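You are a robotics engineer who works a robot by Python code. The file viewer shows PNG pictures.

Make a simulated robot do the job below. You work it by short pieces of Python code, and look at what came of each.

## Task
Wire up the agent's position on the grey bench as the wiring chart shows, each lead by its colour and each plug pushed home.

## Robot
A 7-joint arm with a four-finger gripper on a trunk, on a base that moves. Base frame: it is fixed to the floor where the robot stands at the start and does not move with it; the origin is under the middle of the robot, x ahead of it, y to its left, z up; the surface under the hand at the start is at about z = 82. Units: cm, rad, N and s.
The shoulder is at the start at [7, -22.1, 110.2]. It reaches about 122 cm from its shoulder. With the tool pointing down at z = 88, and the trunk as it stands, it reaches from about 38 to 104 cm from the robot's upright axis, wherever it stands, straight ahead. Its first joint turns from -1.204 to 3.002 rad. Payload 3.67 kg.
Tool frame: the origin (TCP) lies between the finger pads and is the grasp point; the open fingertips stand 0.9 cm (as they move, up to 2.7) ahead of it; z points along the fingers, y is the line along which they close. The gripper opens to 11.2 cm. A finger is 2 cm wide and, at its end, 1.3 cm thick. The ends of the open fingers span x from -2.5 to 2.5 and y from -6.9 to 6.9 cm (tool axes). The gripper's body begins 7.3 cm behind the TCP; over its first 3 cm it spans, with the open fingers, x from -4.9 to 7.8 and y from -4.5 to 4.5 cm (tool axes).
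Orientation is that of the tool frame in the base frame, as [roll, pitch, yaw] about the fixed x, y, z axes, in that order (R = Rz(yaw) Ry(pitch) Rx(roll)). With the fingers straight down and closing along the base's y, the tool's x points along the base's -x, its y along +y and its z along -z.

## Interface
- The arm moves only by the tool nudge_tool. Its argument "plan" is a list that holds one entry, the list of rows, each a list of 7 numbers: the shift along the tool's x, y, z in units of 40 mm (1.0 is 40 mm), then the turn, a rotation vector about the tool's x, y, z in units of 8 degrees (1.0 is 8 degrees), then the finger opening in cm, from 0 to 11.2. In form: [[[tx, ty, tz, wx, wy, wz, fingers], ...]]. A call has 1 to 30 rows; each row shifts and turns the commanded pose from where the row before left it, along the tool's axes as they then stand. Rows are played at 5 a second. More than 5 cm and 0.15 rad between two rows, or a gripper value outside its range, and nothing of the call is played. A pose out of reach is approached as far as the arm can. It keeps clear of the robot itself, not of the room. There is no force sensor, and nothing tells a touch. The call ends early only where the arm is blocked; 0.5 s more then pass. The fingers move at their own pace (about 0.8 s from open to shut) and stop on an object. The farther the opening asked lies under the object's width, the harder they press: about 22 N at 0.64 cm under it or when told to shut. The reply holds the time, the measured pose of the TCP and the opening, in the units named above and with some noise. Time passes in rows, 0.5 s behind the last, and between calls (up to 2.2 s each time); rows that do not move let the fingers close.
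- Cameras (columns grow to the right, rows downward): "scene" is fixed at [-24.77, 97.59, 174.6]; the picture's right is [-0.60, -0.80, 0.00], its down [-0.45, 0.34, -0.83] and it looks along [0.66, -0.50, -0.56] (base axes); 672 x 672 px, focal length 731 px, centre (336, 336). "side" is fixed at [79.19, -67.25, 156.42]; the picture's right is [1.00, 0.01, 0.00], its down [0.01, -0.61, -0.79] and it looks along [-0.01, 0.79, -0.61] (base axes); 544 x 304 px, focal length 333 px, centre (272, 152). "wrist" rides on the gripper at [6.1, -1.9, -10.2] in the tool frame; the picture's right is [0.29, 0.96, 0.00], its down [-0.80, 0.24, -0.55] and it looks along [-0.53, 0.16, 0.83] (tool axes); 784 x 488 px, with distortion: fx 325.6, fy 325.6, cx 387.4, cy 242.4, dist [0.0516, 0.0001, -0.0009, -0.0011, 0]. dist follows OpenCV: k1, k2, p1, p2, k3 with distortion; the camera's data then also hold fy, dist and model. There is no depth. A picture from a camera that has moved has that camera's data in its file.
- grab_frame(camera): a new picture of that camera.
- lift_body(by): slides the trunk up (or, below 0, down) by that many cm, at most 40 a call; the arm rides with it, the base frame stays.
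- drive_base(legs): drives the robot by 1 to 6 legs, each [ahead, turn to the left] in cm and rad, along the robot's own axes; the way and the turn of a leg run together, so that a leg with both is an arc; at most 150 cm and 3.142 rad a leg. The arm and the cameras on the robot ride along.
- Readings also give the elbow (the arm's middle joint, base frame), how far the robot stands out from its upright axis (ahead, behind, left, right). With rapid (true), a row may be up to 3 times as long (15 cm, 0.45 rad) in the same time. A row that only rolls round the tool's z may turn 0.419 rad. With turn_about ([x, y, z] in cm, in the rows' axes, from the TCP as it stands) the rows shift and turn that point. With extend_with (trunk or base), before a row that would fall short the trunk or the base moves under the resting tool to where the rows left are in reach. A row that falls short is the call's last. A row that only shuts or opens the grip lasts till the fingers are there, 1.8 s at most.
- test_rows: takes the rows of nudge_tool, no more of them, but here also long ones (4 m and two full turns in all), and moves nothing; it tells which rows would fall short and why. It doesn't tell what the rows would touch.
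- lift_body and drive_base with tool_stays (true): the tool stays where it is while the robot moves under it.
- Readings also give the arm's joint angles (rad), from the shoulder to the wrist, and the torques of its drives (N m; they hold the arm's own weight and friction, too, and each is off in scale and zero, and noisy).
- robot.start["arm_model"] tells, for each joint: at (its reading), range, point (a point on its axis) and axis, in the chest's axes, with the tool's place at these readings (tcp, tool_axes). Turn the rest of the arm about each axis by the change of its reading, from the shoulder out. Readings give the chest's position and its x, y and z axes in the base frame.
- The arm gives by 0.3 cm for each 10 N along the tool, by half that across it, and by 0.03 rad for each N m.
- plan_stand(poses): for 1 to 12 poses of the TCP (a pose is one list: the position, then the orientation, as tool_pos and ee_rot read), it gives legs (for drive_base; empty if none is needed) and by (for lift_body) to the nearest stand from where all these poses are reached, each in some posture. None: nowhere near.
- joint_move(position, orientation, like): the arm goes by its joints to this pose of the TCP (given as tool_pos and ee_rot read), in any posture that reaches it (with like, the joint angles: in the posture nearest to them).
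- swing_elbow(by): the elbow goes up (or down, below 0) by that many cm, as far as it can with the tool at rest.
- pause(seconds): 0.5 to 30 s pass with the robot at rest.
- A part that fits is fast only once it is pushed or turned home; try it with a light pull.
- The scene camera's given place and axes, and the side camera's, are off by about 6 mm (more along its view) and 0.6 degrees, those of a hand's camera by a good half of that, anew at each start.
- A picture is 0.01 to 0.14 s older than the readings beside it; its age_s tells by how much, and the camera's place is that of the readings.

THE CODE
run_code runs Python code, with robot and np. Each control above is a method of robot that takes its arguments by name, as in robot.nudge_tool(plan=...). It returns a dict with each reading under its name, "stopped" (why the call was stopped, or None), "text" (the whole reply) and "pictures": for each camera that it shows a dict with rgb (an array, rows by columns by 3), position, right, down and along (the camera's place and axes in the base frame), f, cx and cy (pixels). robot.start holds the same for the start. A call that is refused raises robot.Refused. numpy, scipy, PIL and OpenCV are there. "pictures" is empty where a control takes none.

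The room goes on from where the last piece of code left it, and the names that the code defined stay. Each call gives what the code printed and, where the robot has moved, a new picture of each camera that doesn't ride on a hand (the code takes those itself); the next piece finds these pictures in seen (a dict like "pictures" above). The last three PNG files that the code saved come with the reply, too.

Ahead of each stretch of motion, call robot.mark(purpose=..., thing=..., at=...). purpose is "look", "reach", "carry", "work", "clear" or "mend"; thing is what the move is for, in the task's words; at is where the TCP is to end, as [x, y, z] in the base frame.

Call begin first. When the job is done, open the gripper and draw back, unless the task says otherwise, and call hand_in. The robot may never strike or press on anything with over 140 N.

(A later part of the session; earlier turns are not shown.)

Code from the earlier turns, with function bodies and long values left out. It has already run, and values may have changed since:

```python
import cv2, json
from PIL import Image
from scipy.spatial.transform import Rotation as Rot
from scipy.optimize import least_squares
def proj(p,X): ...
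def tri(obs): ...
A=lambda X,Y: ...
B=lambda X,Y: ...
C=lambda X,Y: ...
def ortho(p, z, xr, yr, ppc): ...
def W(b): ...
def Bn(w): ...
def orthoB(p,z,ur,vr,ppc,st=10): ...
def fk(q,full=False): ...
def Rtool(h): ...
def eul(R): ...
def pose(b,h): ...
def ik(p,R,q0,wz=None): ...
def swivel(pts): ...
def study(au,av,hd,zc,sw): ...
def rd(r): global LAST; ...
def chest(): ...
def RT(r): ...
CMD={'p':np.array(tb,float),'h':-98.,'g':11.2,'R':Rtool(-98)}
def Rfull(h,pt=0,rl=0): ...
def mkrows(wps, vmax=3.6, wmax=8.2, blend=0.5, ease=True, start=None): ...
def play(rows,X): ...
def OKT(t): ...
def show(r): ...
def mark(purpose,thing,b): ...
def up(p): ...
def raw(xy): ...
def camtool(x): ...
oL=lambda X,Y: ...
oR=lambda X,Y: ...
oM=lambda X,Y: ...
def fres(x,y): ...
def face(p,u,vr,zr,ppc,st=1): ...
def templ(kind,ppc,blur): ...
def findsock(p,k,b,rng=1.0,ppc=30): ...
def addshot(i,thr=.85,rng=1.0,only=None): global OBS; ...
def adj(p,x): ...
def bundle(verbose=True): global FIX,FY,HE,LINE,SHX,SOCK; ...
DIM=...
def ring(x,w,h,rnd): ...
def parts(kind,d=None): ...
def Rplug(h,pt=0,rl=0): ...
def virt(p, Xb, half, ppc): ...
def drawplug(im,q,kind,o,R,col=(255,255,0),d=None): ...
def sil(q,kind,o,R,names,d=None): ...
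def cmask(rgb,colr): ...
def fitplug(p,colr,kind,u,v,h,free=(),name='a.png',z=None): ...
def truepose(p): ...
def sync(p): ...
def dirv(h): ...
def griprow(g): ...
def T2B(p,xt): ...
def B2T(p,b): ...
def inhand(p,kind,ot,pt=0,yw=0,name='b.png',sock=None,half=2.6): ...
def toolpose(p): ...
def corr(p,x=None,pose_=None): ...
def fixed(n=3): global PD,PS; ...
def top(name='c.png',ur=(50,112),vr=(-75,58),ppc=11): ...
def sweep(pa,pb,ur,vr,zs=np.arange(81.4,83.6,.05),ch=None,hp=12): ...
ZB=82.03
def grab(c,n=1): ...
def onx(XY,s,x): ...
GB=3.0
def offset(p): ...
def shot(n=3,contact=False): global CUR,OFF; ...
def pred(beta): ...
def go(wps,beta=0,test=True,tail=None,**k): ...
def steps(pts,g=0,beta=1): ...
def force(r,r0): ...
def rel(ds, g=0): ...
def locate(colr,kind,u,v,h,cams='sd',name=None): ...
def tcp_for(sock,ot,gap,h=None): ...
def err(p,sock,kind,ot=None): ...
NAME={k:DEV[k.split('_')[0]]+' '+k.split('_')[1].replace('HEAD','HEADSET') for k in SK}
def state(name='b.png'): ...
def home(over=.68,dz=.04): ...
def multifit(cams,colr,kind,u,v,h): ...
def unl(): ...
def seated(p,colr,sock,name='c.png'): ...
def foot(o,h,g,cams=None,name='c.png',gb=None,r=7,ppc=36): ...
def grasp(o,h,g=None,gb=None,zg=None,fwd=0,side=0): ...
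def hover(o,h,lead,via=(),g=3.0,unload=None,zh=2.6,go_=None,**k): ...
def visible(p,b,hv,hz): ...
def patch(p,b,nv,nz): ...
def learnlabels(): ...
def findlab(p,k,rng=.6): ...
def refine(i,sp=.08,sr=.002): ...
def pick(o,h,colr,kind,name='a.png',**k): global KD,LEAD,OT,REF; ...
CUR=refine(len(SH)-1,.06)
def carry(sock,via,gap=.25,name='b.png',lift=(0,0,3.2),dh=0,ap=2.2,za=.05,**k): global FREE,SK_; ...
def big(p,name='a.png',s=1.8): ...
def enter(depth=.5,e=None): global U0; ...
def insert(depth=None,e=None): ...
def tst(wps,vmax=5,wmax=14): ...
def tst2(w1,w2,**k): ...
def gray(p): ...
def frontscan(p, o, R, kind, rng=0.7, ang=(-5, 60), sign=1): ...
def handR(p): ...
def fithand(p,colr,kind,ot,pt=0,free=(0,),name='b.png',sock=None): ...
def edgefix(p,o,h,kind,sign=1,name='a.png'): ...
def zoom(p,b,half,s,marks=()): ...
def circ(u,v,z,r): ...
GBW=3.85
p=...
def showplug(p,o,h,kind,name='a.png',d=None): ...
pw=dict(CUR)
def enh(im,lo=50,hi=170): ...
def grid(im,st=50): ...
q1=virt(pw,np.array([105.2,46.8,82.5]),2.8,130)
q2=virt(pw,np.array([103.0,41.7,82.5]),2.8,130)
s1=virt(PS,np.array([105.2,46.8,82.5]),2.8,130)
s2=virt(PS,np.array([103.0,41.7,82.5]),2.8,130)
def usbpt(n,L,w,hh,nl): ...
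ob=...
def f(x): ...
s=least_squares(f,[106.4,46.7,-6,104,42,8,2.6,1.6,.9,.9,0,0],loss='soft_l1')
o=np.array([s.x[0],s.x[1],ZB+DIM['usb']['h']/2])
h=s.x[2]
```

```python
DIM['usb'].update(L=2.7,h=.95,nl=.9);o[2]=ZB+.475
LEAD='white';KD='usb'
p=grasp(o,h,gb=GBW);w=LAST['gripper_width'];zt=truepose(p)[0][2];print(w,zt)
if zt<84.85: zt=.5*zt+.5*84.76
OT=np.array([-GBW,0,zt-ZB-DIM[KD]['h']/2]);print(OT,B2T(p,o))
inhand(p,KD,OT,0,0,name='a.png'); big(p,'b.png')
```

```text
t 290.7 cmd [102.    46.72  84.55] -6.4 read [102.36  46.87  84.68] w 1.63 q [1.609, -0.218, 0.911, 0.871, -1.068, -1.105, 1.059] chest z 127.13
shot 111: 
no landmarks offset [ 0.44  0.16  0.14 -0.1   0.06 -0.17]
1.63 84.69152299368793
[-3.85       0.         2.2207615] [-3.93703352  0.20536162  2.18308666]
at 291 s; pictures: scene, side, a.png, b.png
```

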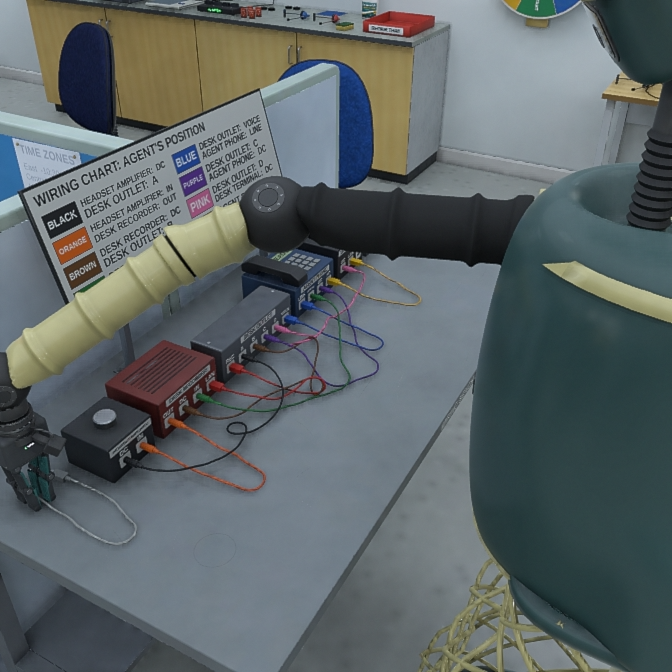

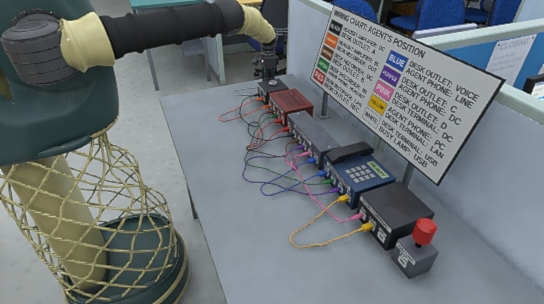

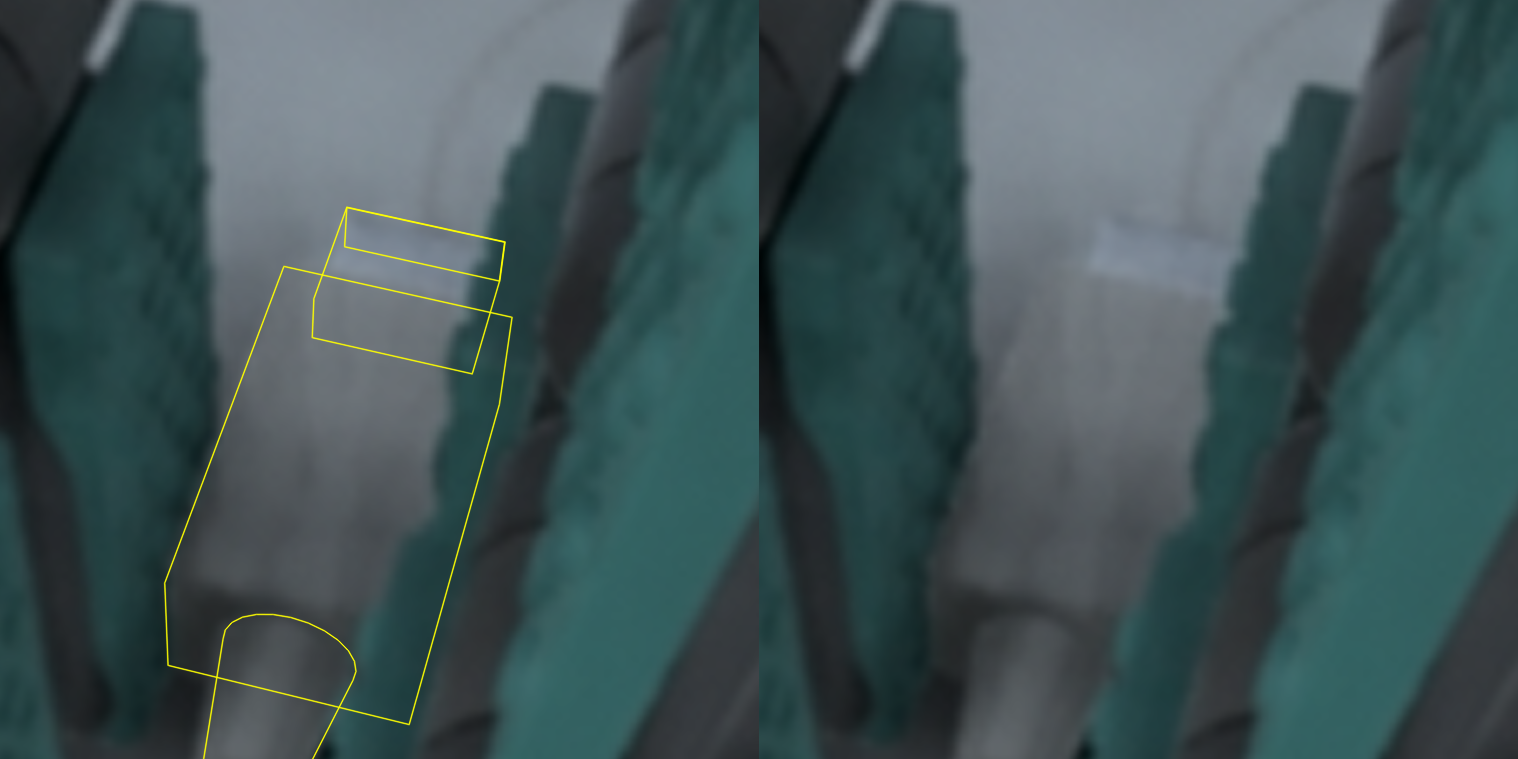

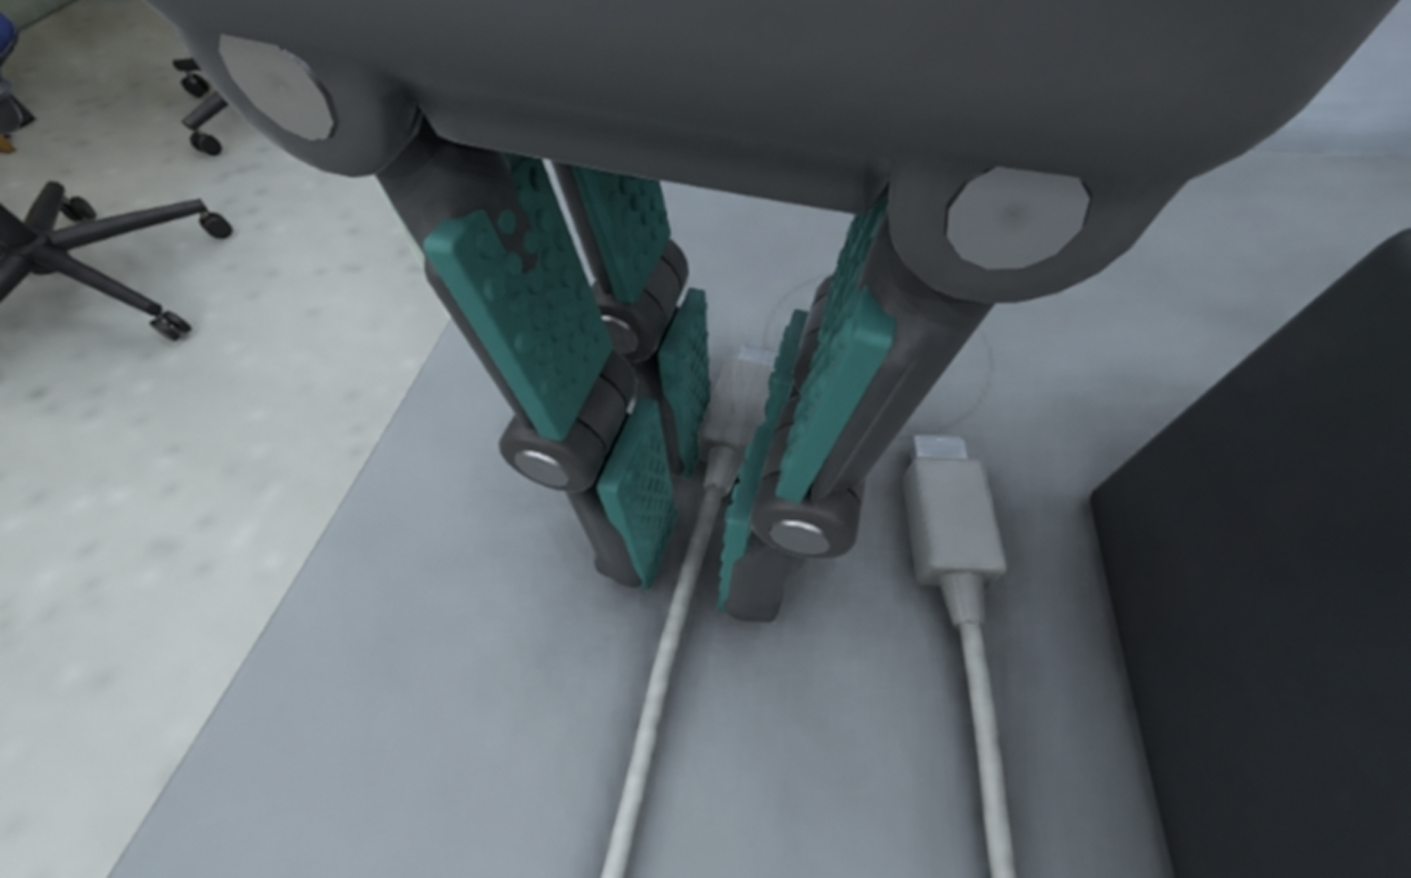

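```python
from scipy.interpolate import PchipInterpolator,CubicSpline
OT[0]=-3.87
def smooth(wps,vmax=3.8,wmax=7.5,r0=3,r1=6,start=None,off=None):
    s0=start or CMD;off=pred(0) if off is None else off
    P=np.array([np.r_[s0['p'],s0['h']]]+[np.array(w[:4],float)-off for w in wps])
    t=np.r_[0,np.cumsum(np.linalg.norm(np.diff(P[:,:3],axis=0),axis=1)**.75)];D=PchipInterpolator(t,P)(np.linspace(0,t[-1],800))
    d=np.diff(D,axis=0);s=np.r_[0,np.cumsum(np.maximum(np.linalg.norm(d[:,:3],axis=1)/vmax,abs(d[:,3])/wmax)+1e-9)]
    n=int(np.ceil(s[-1]+(r0+r1)/2));k=np.arange(n)+.5;w=np.minimum(1,np.minimum(k/r0,(n-k)/r1));ss=np.r_[0,np.cumsum(w)]/w.sum()*s[-1]
    X=np.c_[np.array([np.interp(ss,s,D[:,j]) for j in range(4)]).T,np.zeros((n+1,3))];X[-1,:4]=P[-1];rows=[]
    for a_,b_ in zip(X[:-1],X[1:]):
        Ra=Rfull(a_[3]);Rb=Rfull(b_[3]);rows.append([float(x) for x in np.r_[Ra.T@W(b_[:3]-a_[:3])/4,np.degrees(Rot.from_matrix(Ra.T@Rb).as_rotvec())/8,0]])
    return rows,X
print(LAST['trunk travel left (down, up)'],LAST['stands out'])
WP=[(101.5,47,89,-6),(92,47.5,100,-6),(83,47,113,-6),(80,46,126,-8),(75,38,133,-14),(67,18,134,-26),(64,-5,134,-38),(63,-27,133,-45)]
rows,X=smooth(WP,vmax=4.7,r0=3,r1=5);print(len(rows));print(X[:,:4].round(0)[::2].tolist())
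r2,_=smooth(WP,vmax=6.5);print(len(r2),robot.test_rows(plan=[r2])['text'])
c,Rc=chest();q=np.array(LAST['joint angles'])
for x in X[::3]:
    q,e=ik(Rc.T@(W(x[:3])-c),Rc.T@Rtool(x[3]),q,38);print(x[:4].round(0),q.round(2),round(e,2),Bn(c+Rc@fk(q,1)[2][3]).round(0))
```

```text
[-72.8, 11.2] [91.5, 28.0, 32.3, 30.2]
32
[[102.0, 47.0, 85.0, -6.0], [101.0, 47.0, 88.0, -6.0], [97.0, 47.0, 94.0, -6.0], [91.0, 47.0, 101.0, -6.0], [85.0, 47.0, 108.0, -6.0], [82.0, 46.0, 116.0, -6.0], [80.0, 46.0, 125.0, -8.0], [76.0, 41.0, 132.0, -12.0], [72.0, 33.0, 133.0, -17.0], [69.0, 24.0, 134.0, -22.0], [66.0, 16.0, 134.0, -27.0], [65.0, 7.0, 134.0, -32.0], [64.0, -2.0, 134.0, -37.0], [63.0, -11.0, 134.0, -40.0], [63.0, -20.0, 133.0, -43.0], [63.0, -26.0, 133.0, -44.0], [63.0, -27.0, 133.0, -45.0]]
25 every row is in reach
[102.  47.  85.  -6.] [ 1.7  -0.29  0.69  0.9  -0.8  -1.    0.99] 0.0 [ 73.  16. 131.]
[100.  47.  91.  -6.] [ 1.82 -0.25  0.74  1.05 -0.8  -1.01  1.04] 0.0 [ 73.  14. 137.]
[ 91.  47. 101.  -6.] [ 2.04 -0.17  0.84  1.38 -0.83 -0.98  1.23] 0.0 [ 71.  11. 148.]
[ 83.  47. 112.  -6.] [ 2.22 -0.1   0.95  1.58 -0.8  -1.03  1.33] 0.0 [ 66.   7. 157.]
[ 80.  46. 125.  -8.] [ 2.37 -0.03  1.05  1.6  -0.7  -1.18  1.34] 0.0 [ 61.   4. 163.]
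[ 74.  37. 133. -14.] [ 2.53  0.15  1.07  1.79 -0.64 -1.22  1.45] 0.0 [ 55.  -5. 169.]
[ 69.  24. 134. -22.] [ 2.7   0.36  0.96  2.05 -0.62 -1.19  1.52] 0.0 [ 47. -16. 171.]
[ 65.  11. 134. -29.] [ 2.92  0.52  0.7   2.21 -0.59 -1.17  1.45] 0.0 [ 37. -24. 172.]
[ 64.  -2. 134. -37.] [ 3.18  0.57  0.31  2.27 -0.57 -1.17  1.26] 0.0 [ 26. -27. 172.]
[ 63. -16. 134. -42.] [ 3.34  0.53 -0.07  2.23 -0.59 -1.17  1.01] 0.0 [ 19. -27. 172.]
[ 63. -26. 133. -44.] [ 3.37  0.52 -0.28  2.16 -0.61 -1.16  0.85] 0.0 [ 17. -27. 171.]
at 291 s; pictures: scene, side
```

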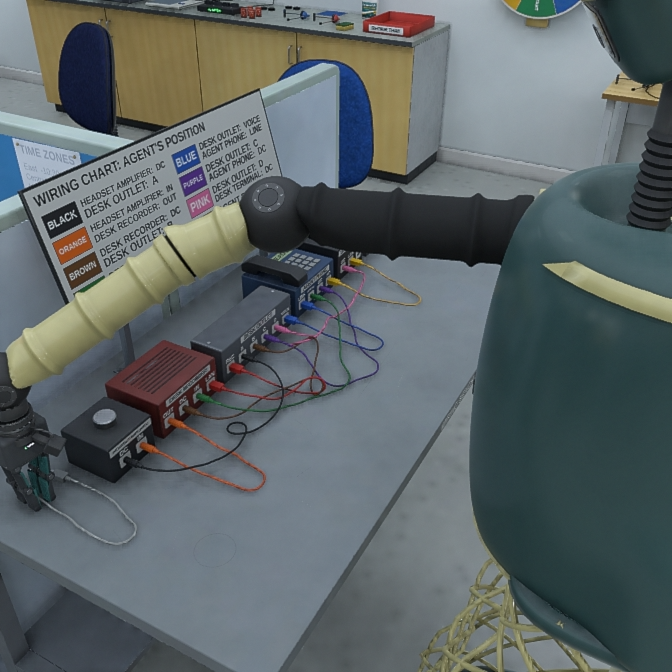

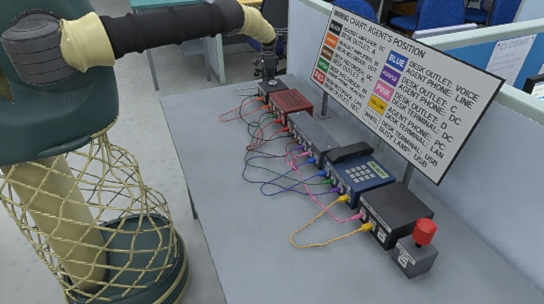

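```python
SK_='L_USB'
mark('carry','white plug to '+NAME['L_USB']+' (lead lifted clear of the others)',tcp_for('L_USB',OT,0))
rows,X=smooth([(101.5,47,89,-6),(92,47.5,100,-7),(83,47,113,-10),(80,46,126,-14),(79,45,133,-16)],vmax=4.0,r0=3,r1=5)
t=robot.test_rows(plan=[rows])['text'];print(len(rows),t);assert 'every row' in t
show(play(rows,X))
fixed(1);pw=grab('wrist',1);big(pw,'a.png')
Image.fromarray(np.hstack([zoom(PS,(78,44,100),170,3),zoom(PD,(78,44,100),102,5)])).save('b.png')
```

```text
18 every row is in reach
t 294.7 cmd [ 78.58  44.63 132.85] -15.8 read [ 79.17  44.99 133.08] w 1.63 q [2.334, 0.042, 1.213, 1.553, -0.78, -1.354, 1.545] chest z 127.99
at 295 s; pictures: scene, side, a.png
```

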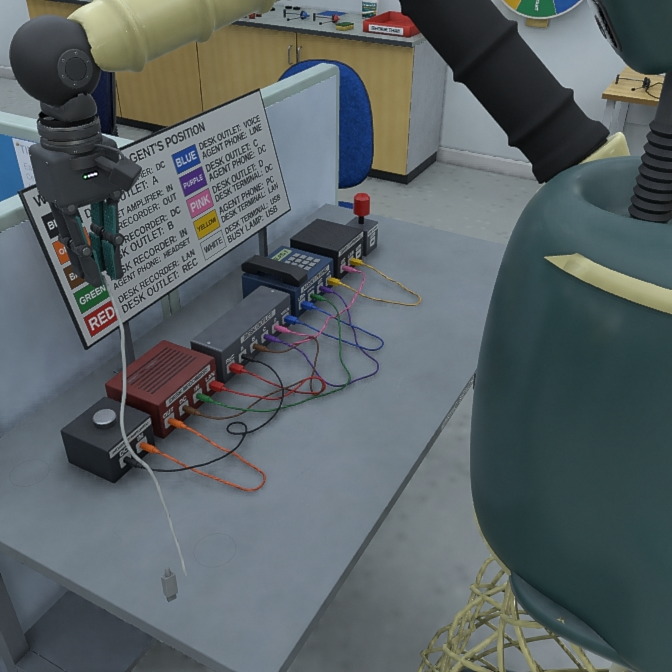

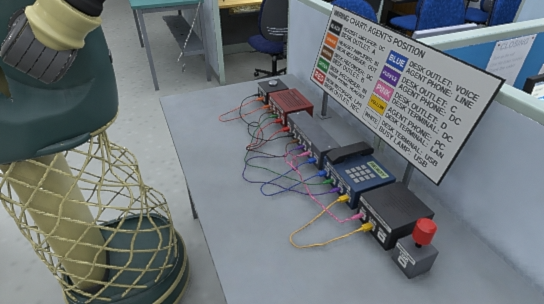

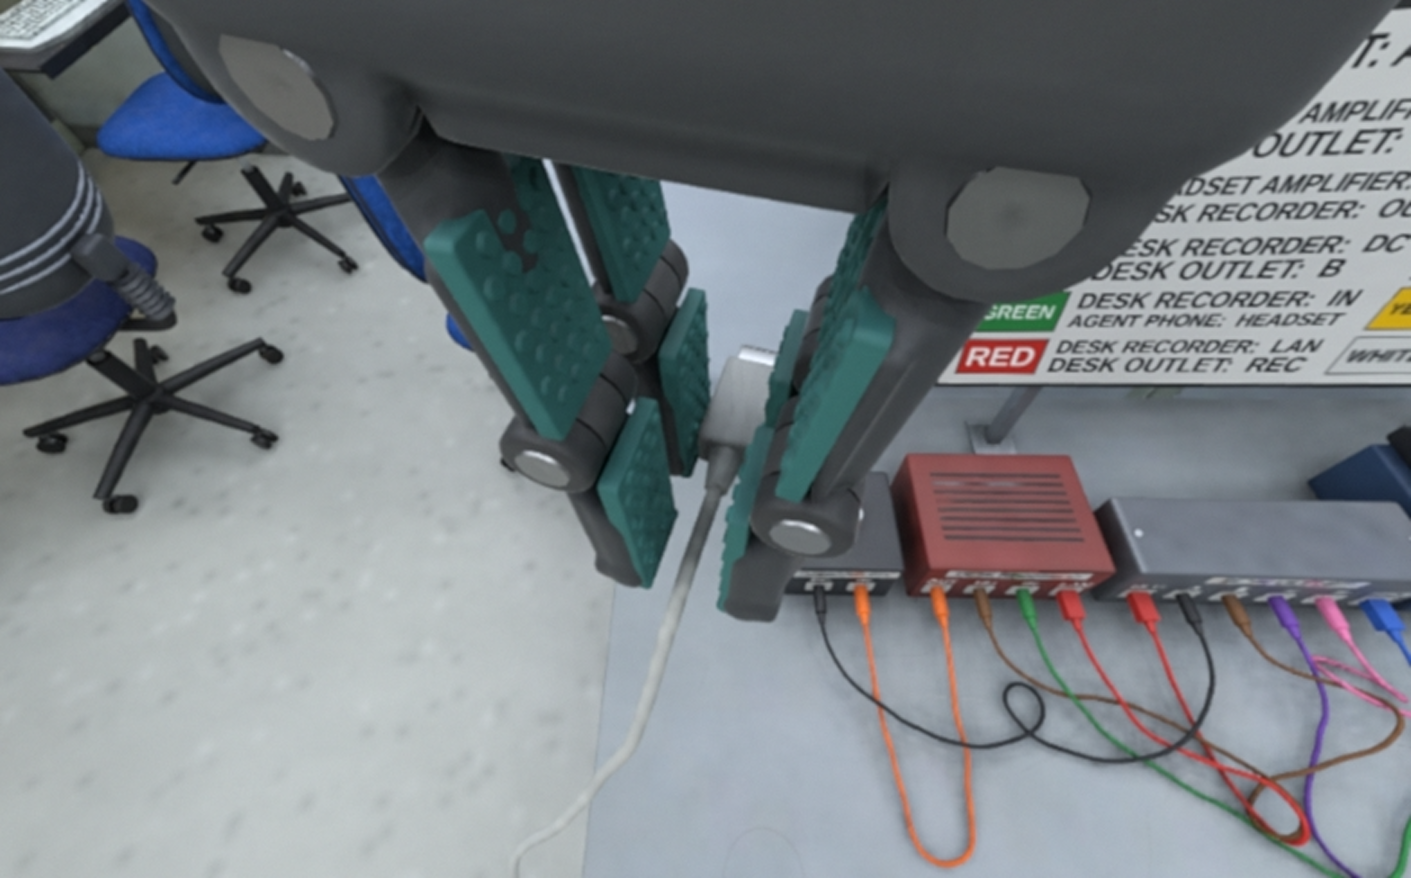

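```python
ims=[];im2=[]
for k in range(5):
    r=robot.grab_frame(camera='scene');pp=r['pictures']['scene'];print(r.get('time'),end=' ')
    ims.append(pp['rgb'][250:672,60:300])
r=robot.grab_frame(camera='side');ps=r['pictures']['side']
Image.fromarray(cv2.resize(np.hstack(ims),None,fx=1.3,fy=1.3,interpolation=cv2.INTER_CUBIC)).save('a.png')
Image.fromarray(cv2.resize(ps['rgb'][0:150,150:330],None,fx=6,fy=6,interpolation=cv2.INTER_CUBIC)).save('b.png')
for z in(82,85,88,91): print(z,proj(PS,W([73,46.5,z])).round(0),proj(PD,W([73,46.5,z])).round(0))
```

```text
None None None None None 82 [177. 566.] [210.  97.]
85 [174. 553.] [209.  91.]
88 [172. 540.] [209.  85.]
91 [170. 526.] [208.  79.]
at 298 s; pictures: a.png, b.png
```

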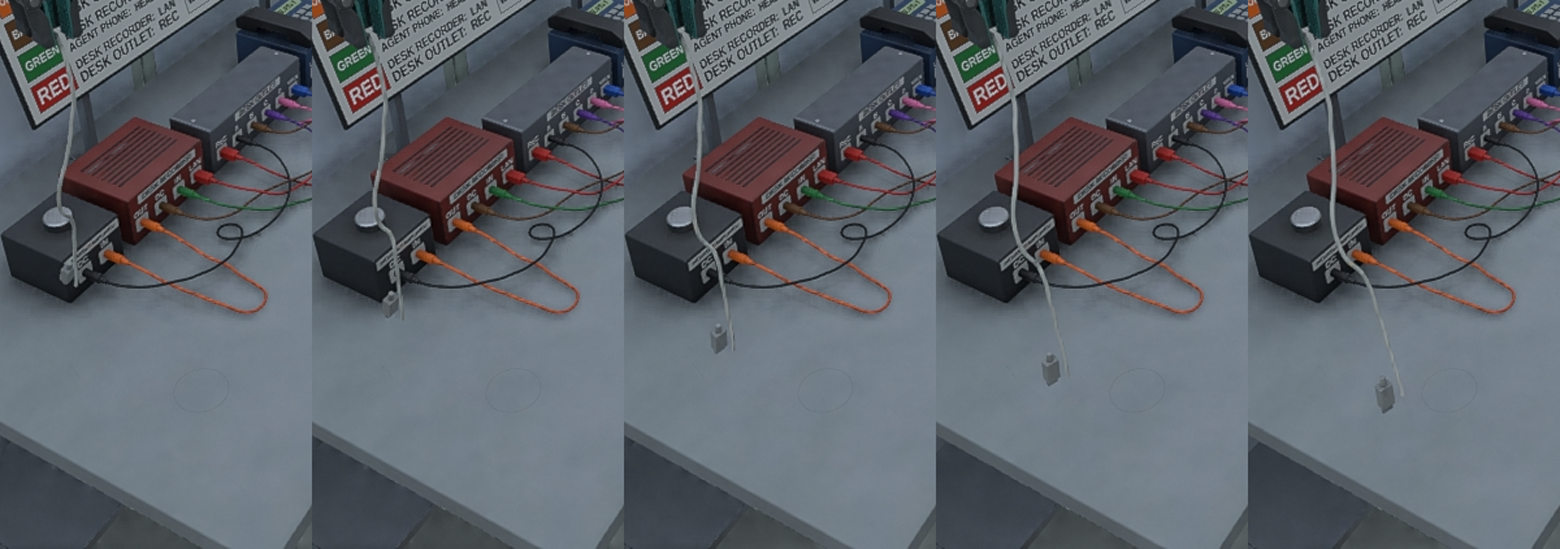

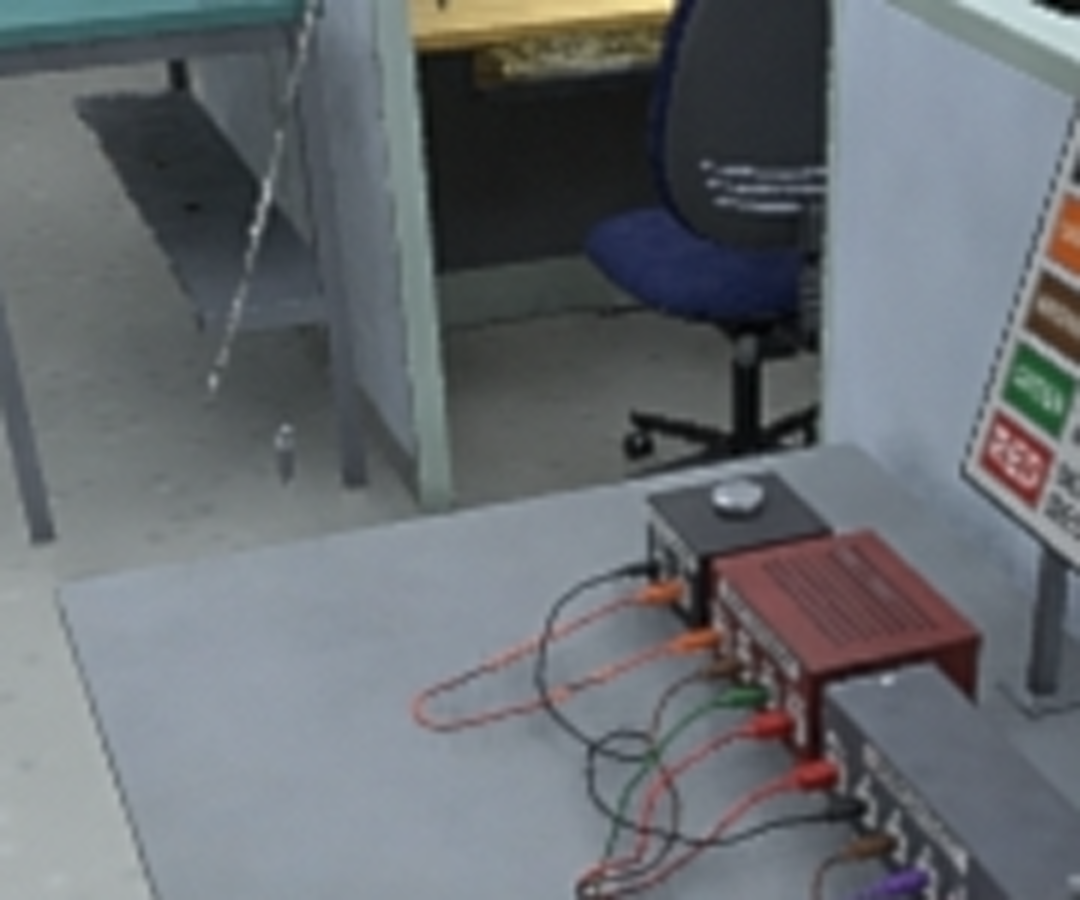

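```python
r=robot.grab_frame(camera='scene');print(r['text'][:400],r.keys(),{k:v for k,v in r['pictures']['scene'].items() if k!='rgb'})
FR=[]
for k in range(28):
    r=robot.grab_frame(camera='scene');FR.append(r['pictures']['scene'])
A_=np.array([f['rgb'][380:672,60:300].astype(np.float32).mean(2) for f in FR]);A_/=A_.mean((1,2),keepdims=True);med=np.median(A_,0)
for k,a in enumerate(A_):
    d=cv2.GaussianBlur(abs(a-med),(0,0),4);y,x=np.unravel_index(d.argmax(),d.shape);print((x+60,y+380),end=' ')
Image.fromarray(np.vstack([np.hstack([f['rgb'][380:640,90:240] for f in FR[j*10:j*10+9]]) for j in range(2)])).save('a.png')
```

```text
taken dict_keys(['stopped', 'text', 'taken', 'pictures']) {'position': array([-24.77,  97.59, 174.6 ]), 'right': array([-0.5995, -0.8004,  0.    ]), 'down': array([-0.4488,  0.3361, -0.828 ]), 'along': array([ 0.6628, -0.4964, -0.5607]), 'f': 731.4, 'cx': 336.0, 'cy': 336.0, 'age_s': 0.092}
(np.int64(114), np.int64(458)) (np.int64(113), np.int64(394)) (np.int64(119), np.int64(396)) (np.int64(123), np.int64(399)) (np.int64(127), np.int64(400)) (np.int64(130), np.int64(401)) (np.int64(131), np.int64(401)) (np.int64(131), np.int64(402)) (np.int64(131), np.int64(402)) (np.int64(130), np.int64(401)) (np.int64(129), np.int64(401)) (np.int64(130), np.int64(402)) (np.int64(128), np.int64(400)) (np.int64(124), np.int64(399)) (np.int64(119), np.int64(396)) (np.int64(164), np.int64(525)) (np.int64(111), np.int64(393)) (np.int64(108), np.int64(390)) (np.int64(127), np.int64(468)) (np.int64(118), np.int64(460)) (np.int64(117), np.int64(457)) (np.int64(117), np.int64(458)) (np.int64(118), np.int64(459)) (np.int64(120), np.int64(460)) (np.int64(124), np.int64(462)) (np.int64(125), np.int64(465)) (np.int64(126), np.int64(466)) (np.int64(127), np.int64(466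))
at 302 s; pictures: a.png
```

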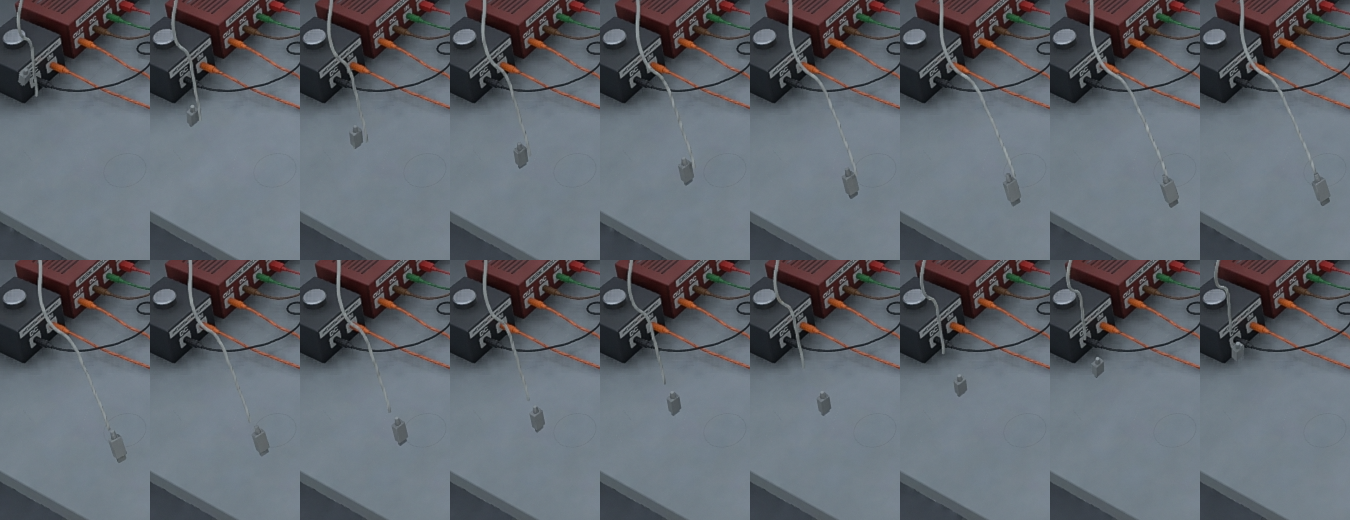

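```python
print(r['taken'])
def track(n=50,box=(400,660,70,260)):
    F=[robot.grab_frame(camera='scene')['pictures']['scene'] for k in range(n)];return F
def blobs(F,box,med=None):
    y0,y1,x0,x1=box;A_=np.array([f['rgb'][y0:y1,x0:x1].astype(np.float32) for f in F]);A_/=A_.mean((1,2),keepdims=True)
    med=np.median(A_,0) if med is None else med;out=[]
    for a in A_:
        d=cv2.GaussianBlur(a-med,(0,0),1.0);s=np.abs(d[...,0]-d[...,2])*3+np.abs(d).mean(2)
        s=cv2.morphologyEx(s,cv2.MORPH_OPEN,np.ones((9,7),np.uint8));s=cv2.GaussianBlur(s,(0,0),2.5);y,x=np.unravel_index(s.argmax(),s.shape);out.append((x+x0,y+y0,s.max()))
    return np.array(out,float),med
F=track(56);Bl,MED=blobs(F,(390,660,70,260));print([(int(a),int(b),round(c,2)) for a,b,c in Bl]);print([f['age_s'] for f in F[:10]])
```

```text
[(156, 511, np.float64(0.31)), (156, 511, np.float64(0.31)), (156, 512, np.float64(0.29)), (156, 511, np.float64(0.28)), (156, 512, np.float64(0.24)), (149, 502, np.float64(0.23)), (149, 503, np.float64(0.24)), (149, 504, np.float64(0.23)), (149, 503, np.float64(0.21)), (150, 504, np.float64(0.2)), (149, 504, np.float64(0.19)), (150, 505, np.float64(0.18)), (149, 506, np.float64(0.16)), (150, 507, np.float64(0.15)), (151, 508, np.float64(0.14)), (150, 508, np.float64(0.13)), (151, 509, np.float64(0.12)), (151, 509, np.float64(0.1)), (155, 512, np.float64(0.11)), (156, 512, np.float64(0.1)), (156, 512, np.float64(0.08)), (155, 514, np.float64(0.08)), (154, 513, np.float64(0.05)), (154, 514, np.float64(0.08)), (152, 511, np.float64(0.06)), (152, 510, np.float64(0.07)), (152, 512, np.float64(0.04)), (152, 513, np.float64(0.04)), (153, 514, np.float64(0.03)), (154, 515, np.float64(0.04)), (159, 513, np.float64(0.03)), (158, 514, np.float64(0.05)), (118, 399, np.float64(0.03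)), (159, 514, np.float64(0.06)), (159, 515, np.float64(0.06)), (142, 449, np.float64(0.04)), (160, 514, np.float64(0.04)), (160, 514, np.float64(0.04)), (119, 395, np.float64(0.05)), (120, 390, np.float64(0.06)), (143, 451, np.float64(0.04)), (119, 398, np.float64(0.07)), (118, 400, np.float64(0.05)), (119, 399, np.float64(0.06)), (118, 400, np.float64(0.06)), (143, 449, np.float64(0.05)), (161, 517, np.float64(0.05)), (120, 390, np.float64(0.1)), (120, 390, np.float64(0.07)), (120, 392, np.float64(0.07)), (118, 401, np.float64(0.07)), (120, 390, np.float64(0.07)), (120, 390, np.float64(0.08)), (120, 390, np.float64(0.12)), (120, 390, np.float64(0.11)), (119, 390, np.float64(0.09))]
[0.077, 0.081, 0.074, 0.078, 0.071, 0.065, 0.068, 0.082, 0.085, 0.089]
at 308 s; pictures: none, as the robot has not moved
```

```python
Image.fromarray(np.vstack([np.hstack([f['rgb'][380:640,90:240] for f in F[j*20:j*20+18:2]]) for j in range(3)])).save('a.png')
Image.fromarray(cv2.resize(robot.grab_frame(camera='side')['pictures']['side']['rgb'][0:150,150:330],None,fx=5,fy=5,interpolation=cv2.INTER_CUBIC)).save('b.png')
Image.fromarray(robot.grab_frame(camera='scene')['pictures']['scene']['rgb']).save('c.png')
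```

```text
Traceback (most recent call last):
  File "code111", line 1, in <module>
    Image.fromarray(np.vstack([np.hstack([f['rgb'][380:640,90:240] for f in F[j*20:j*20+18:2]]) for j in range(3)])).save('a.png')
                    ~~~~~~~~~^^^^^^^^^^^^^^^^^^^^^^^^^^^^^^^^^^^^^^^^^^^^^^^^^^^^^^^^^^^^^^^^^^^^^^^^^^^^^^^^^^^^^^
ValueError: all the input array dimensions except for the concatenation axis must match exactly, but along dimension 1, the array at index 0 has size 1350 and the array at index 2 has size 1200
at 308 s; pictures: none, as the robot has not moved
```

```python
Image.fromarray(np.vstack([np.hstack([f['rgb'][380:640,90:240] for f in F[j*18:j*18+18:2]]) for j in range(3)])).save('a.png')
Image.fromarray(cv2.resize(robot.grab_frame(camera='side')['pictures']['side']['rgb'][0:150,150:330],None,fx=5,fy=5,interpolation=cv2.INTER_CUBIC)).save('b.png')
Image.fromarray(robot.grab_frame(camera='scene')['pictures']['scene']['rgb']).save('c.png')
```

```text
at 308 s; pictures: a.png, b.png, c.png
```

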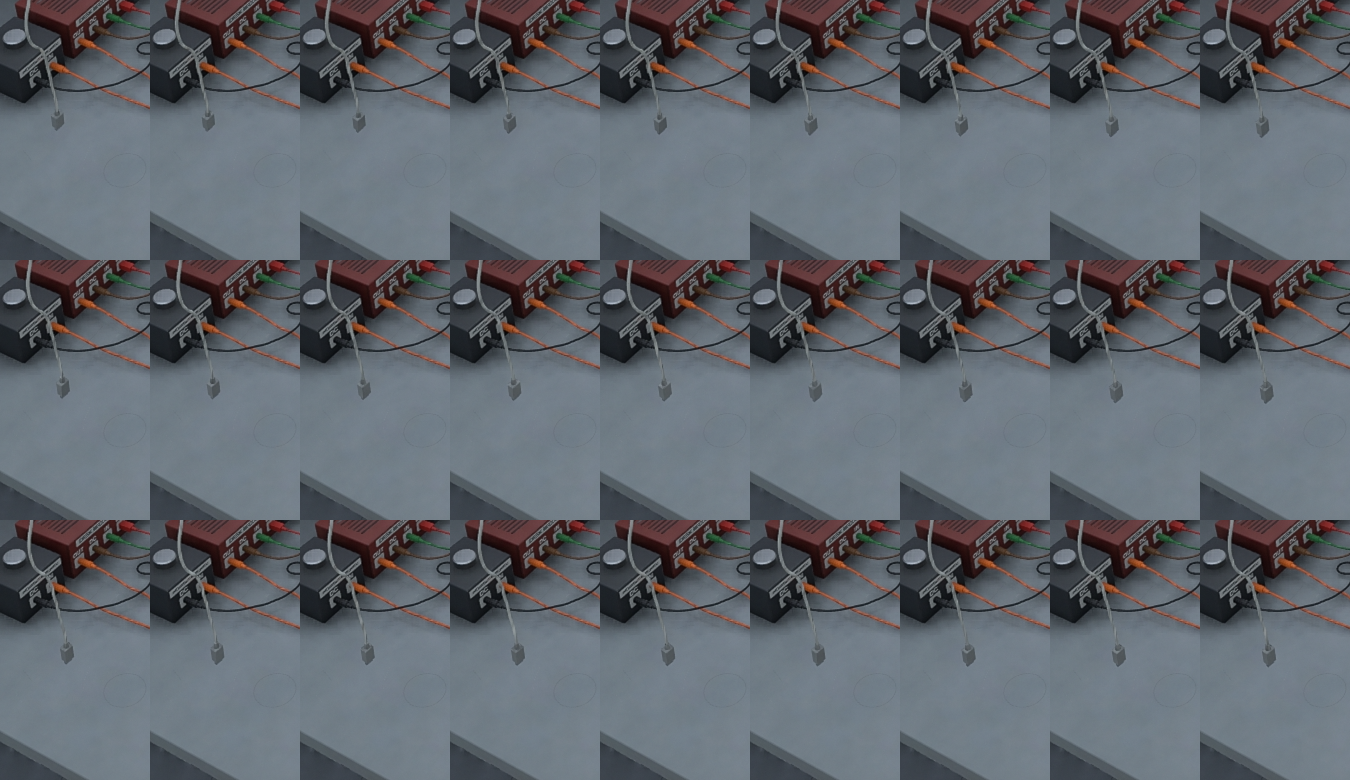

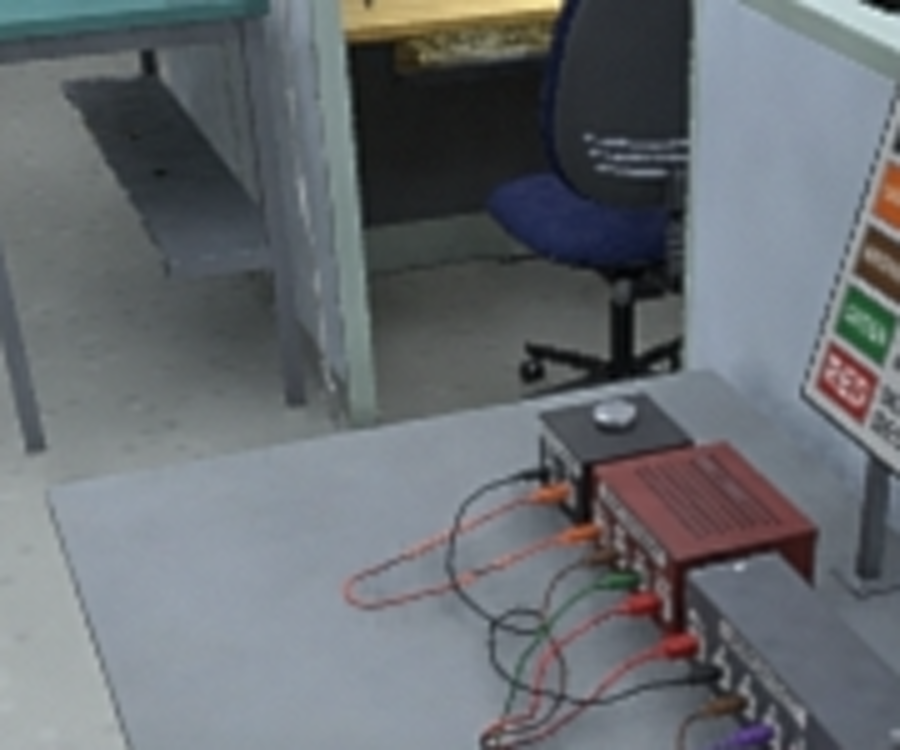

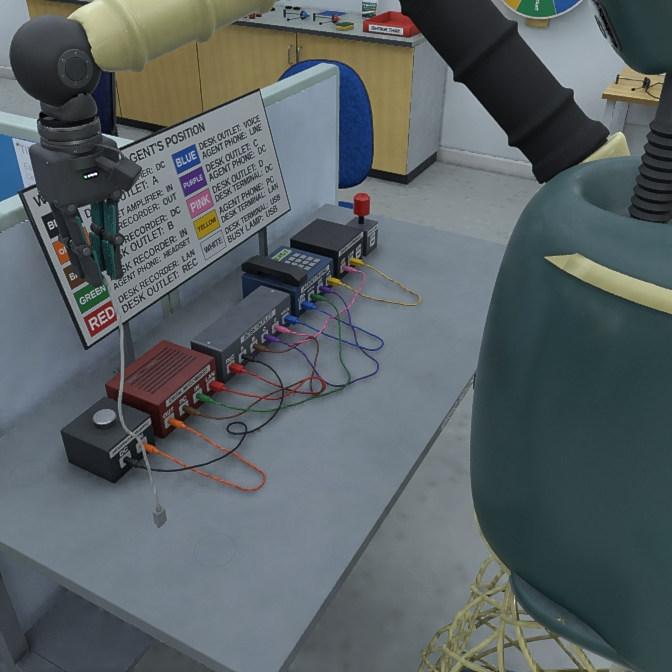

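```python
fixed(4)
Image.fromarray(np.hstack([grid(enh(virt(PS,np.array([76.5,45.5,91]),8,45)['rgb'],40,170),60),grid(enh(virt(PD,np.array([76.5,45.5,91]),8,45)['rgb'],40,190),60)])).save('a.png')
print(Bn(tri([(PS,np.array([160,517.])),(PD,np.array([217.6,82.]))])[0]),tri([(PS,np.array([160,517.])),(PD,np.array([217.6,82.]))])[1])
```

```text
[76.72307232 44.75304921 89.43019165] [array([-0.9, -0.8]), array([-0.3,  0.3])]
at 308 s; pictures: a.png
```

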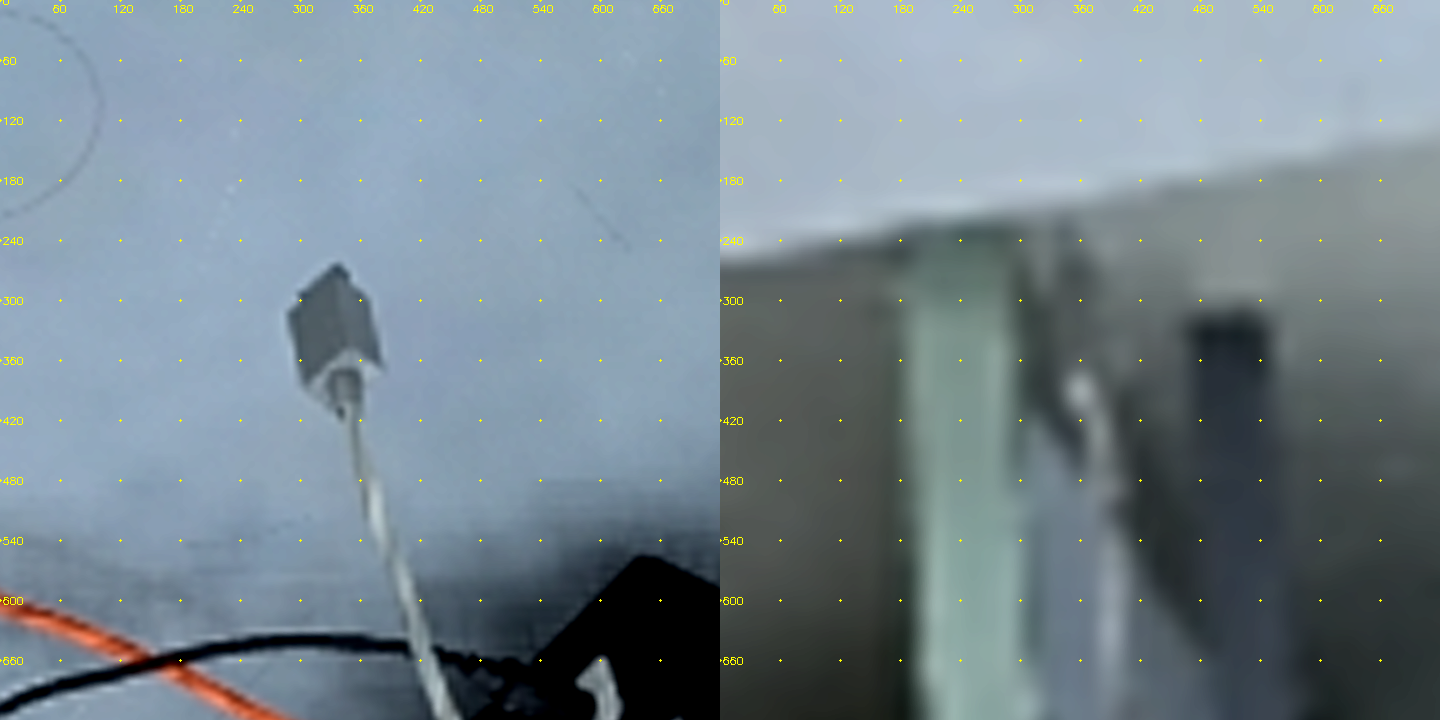

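```python
q=virt(PS,np.array([76.7,44.8,89.8]),2.5,140);im=enh(q['rgb'],60,160)
outs=[]
for a in(45,60,75,90,105):
    i2=im.copy();R=Rplug(a-90)@Rot.from_euler('y',90,degrees=True).as_matrix();drawplug(i2,q,'usb',np.array([76.7,44.85,88.05]),R);outs.append(cv2.resize(i2,None,fx=.5,fy=.5,interpolation=cv2.INTER_AREA))
Image.fromarray(np.hstack([cv2.resize(im,None,fx=.5,fy=.5)]+outs[:4])).save('a.png');Image.fromarray(grid(im)).save('b.png')
```

```text
at 308 s; pictures: a.png, b.png
```

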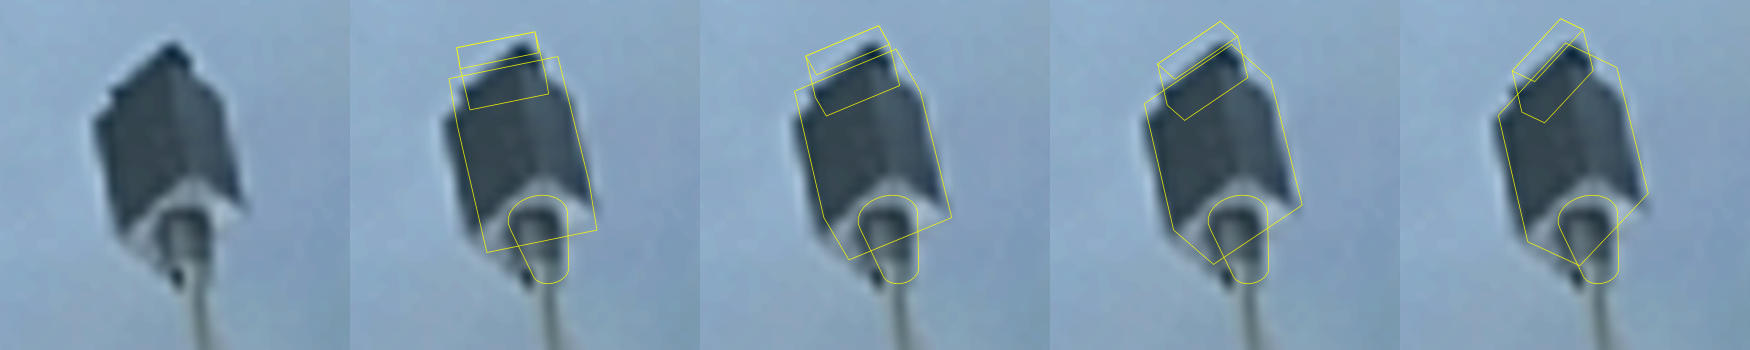

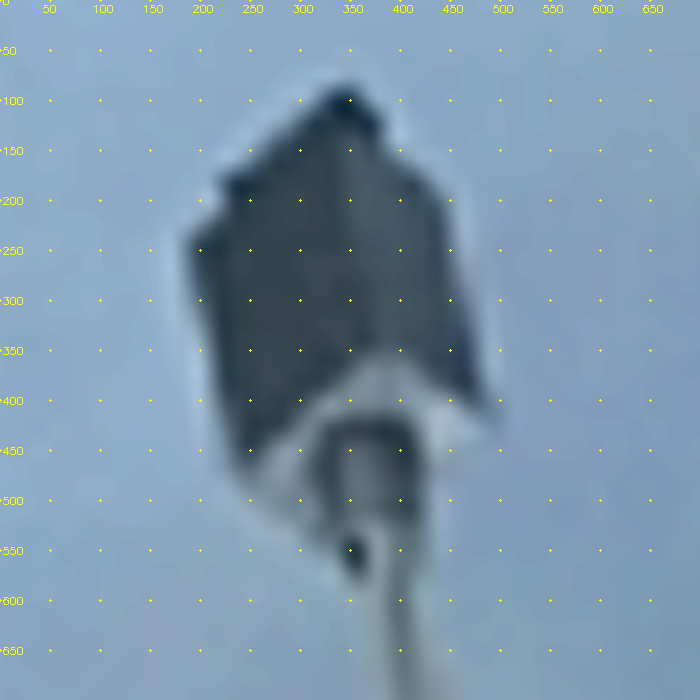

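```python
WP=[(73,26,133.5,-30),(64,-3,133,-44),(60.5,-24,131.5,-50),(62.5,-36.5,128,-50),(67,-41.3,124.3,-48),(74,-48,116.5,-42)]
rows,X=smooth(WP,vmax=4.4,r0=6,r1=6,off=np.array([.3,.3,.15,-.2]))
t=robot.test_rows(plan=[rows[:30]])['text'];print(len(rows),t,np.max(np.linalg.norm(np.diff(X[:,:3],axis=0),axis=1)));assert 'every row' in t and len(rows)<=30
mark('carry','white plug to '+NAME['L_USB']+', its other plug laid on the bench',tcp_for('L_USB',OT,0))
show(play(rows,X))
fixed(2);top(ur=(48,104),vr=(-75,0),ppc=14)
```

```text
30 would fall short: row 20, 21, 22, 23 (row 20: joint 1, 6 at its end (1 is at the shoulder); short by 0.8 cm and 0.0 rad; another posture of the arm reaches the last pose; with extend_with the robot looks for a place from which the rows are in reach) 4.370887984170675
Traceback (most recent call last):
  File "code115", line 3, in <module>
    t=robot.test_rows(plan=[rows[:30]])['text'];print(len(rows),t,np.max(np.linalg.norm(np.diff(X[:,:3],axis=0),axis=1)));assert 'every row' in t and len(rows)<=30
                                                                                                                                 ^^^^^^^^^^^^^^^^^^^^^^^^^^^^^^^^^^
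AssertionError
at 308 s; pictures: scene, side
```

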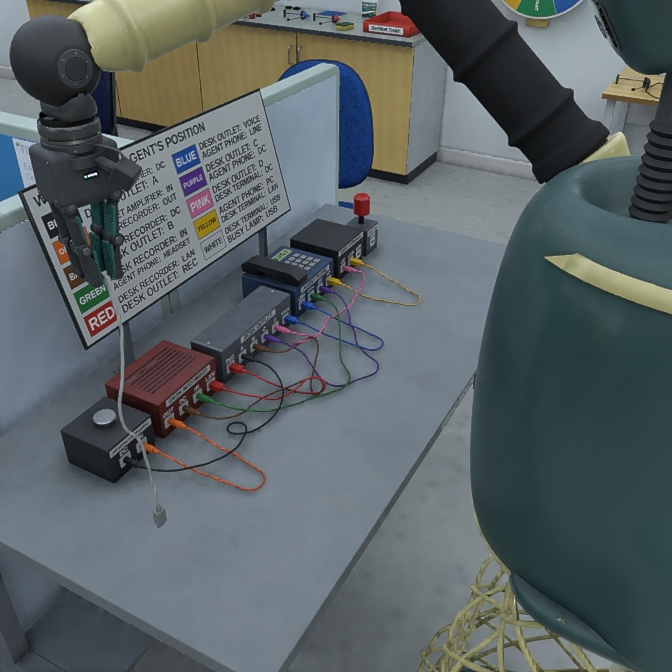

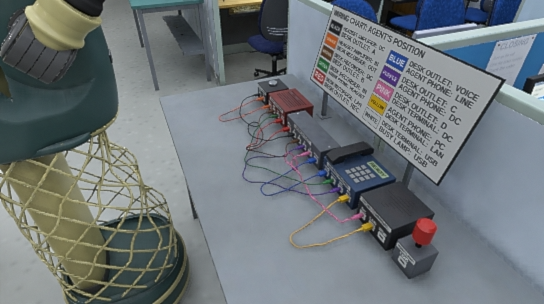

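```python
for du,dz in((0,0),(1.5,-.5),(3,-.5)):
    WP=[(74,26,133,-30),(66.5+du,-2,131.5+dz,-46),(64+du,-19,129.7+dz,-54),(65.3+du,-31,127.3,-55),(69.3+du,-37,123.5,-53),(75.5+du,-45.5,116,-46)]
    rows,X=smooth(WP,vmax=4.3,r0=6,r1=6,off=np.array([.3,.3,.15,-.2]))
    print(du,len(rows),robot.test_rows(plan=[rows[:30]])['text'][:200])
```

```text
0 30 every row is in reach
1.5 30 every row is in reach
3 29 every row is in reach
at 308 s; pictures: scene, side
```

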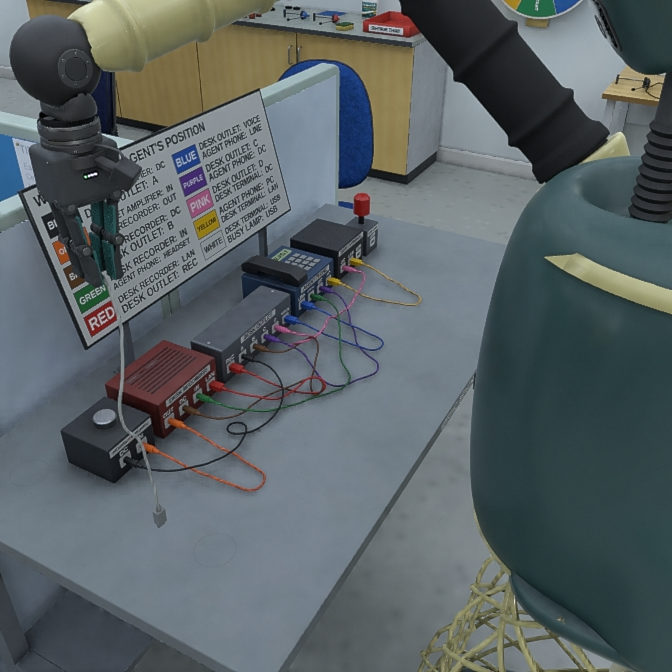

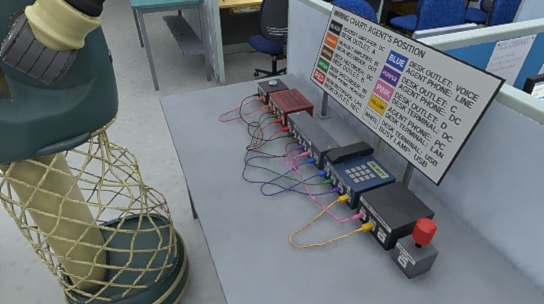

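```python
du,dz=.7,-.2
WP=[(74,26,133,-30),(66.5+du,-2,131.5+dz,-46),(64+du,-19,129.7+dz,-54),(65.3+du,-31,127.3,-55),(69.3+du,-37,123.5,-53),(75.5+du,-45.5,116,-46)]
rows,X=smooth(WP,vmax=4.3,r0=6,r1=6,off=np.array([.3,.3,.15,-.2]))
t=robot.test_rows(plan=[rows[:30]])['text'];print(len(rows),t);assert 'every row' in t and len(rows)<=30
mark('carry','white plug to '+NAME['L_USB']+', its other plug laid on the bench',tcp_for('L_USB',OT,0))
show(play(rows,X))
top(ur=(48,104),vr=(-75,0),ppc=14)
```

```text
30 every row is in reach
t 315.1 cmd [ 75.9  -45.8  115.85] -45.8 read [ 76.03 -45.4  115.92] w 1.63 q [2.553, 1.506, 0.75, 1.778, -1.491, -1.721, 1.049] chest z 127.98
at 315 s; pictures: scene, side, c.png
```

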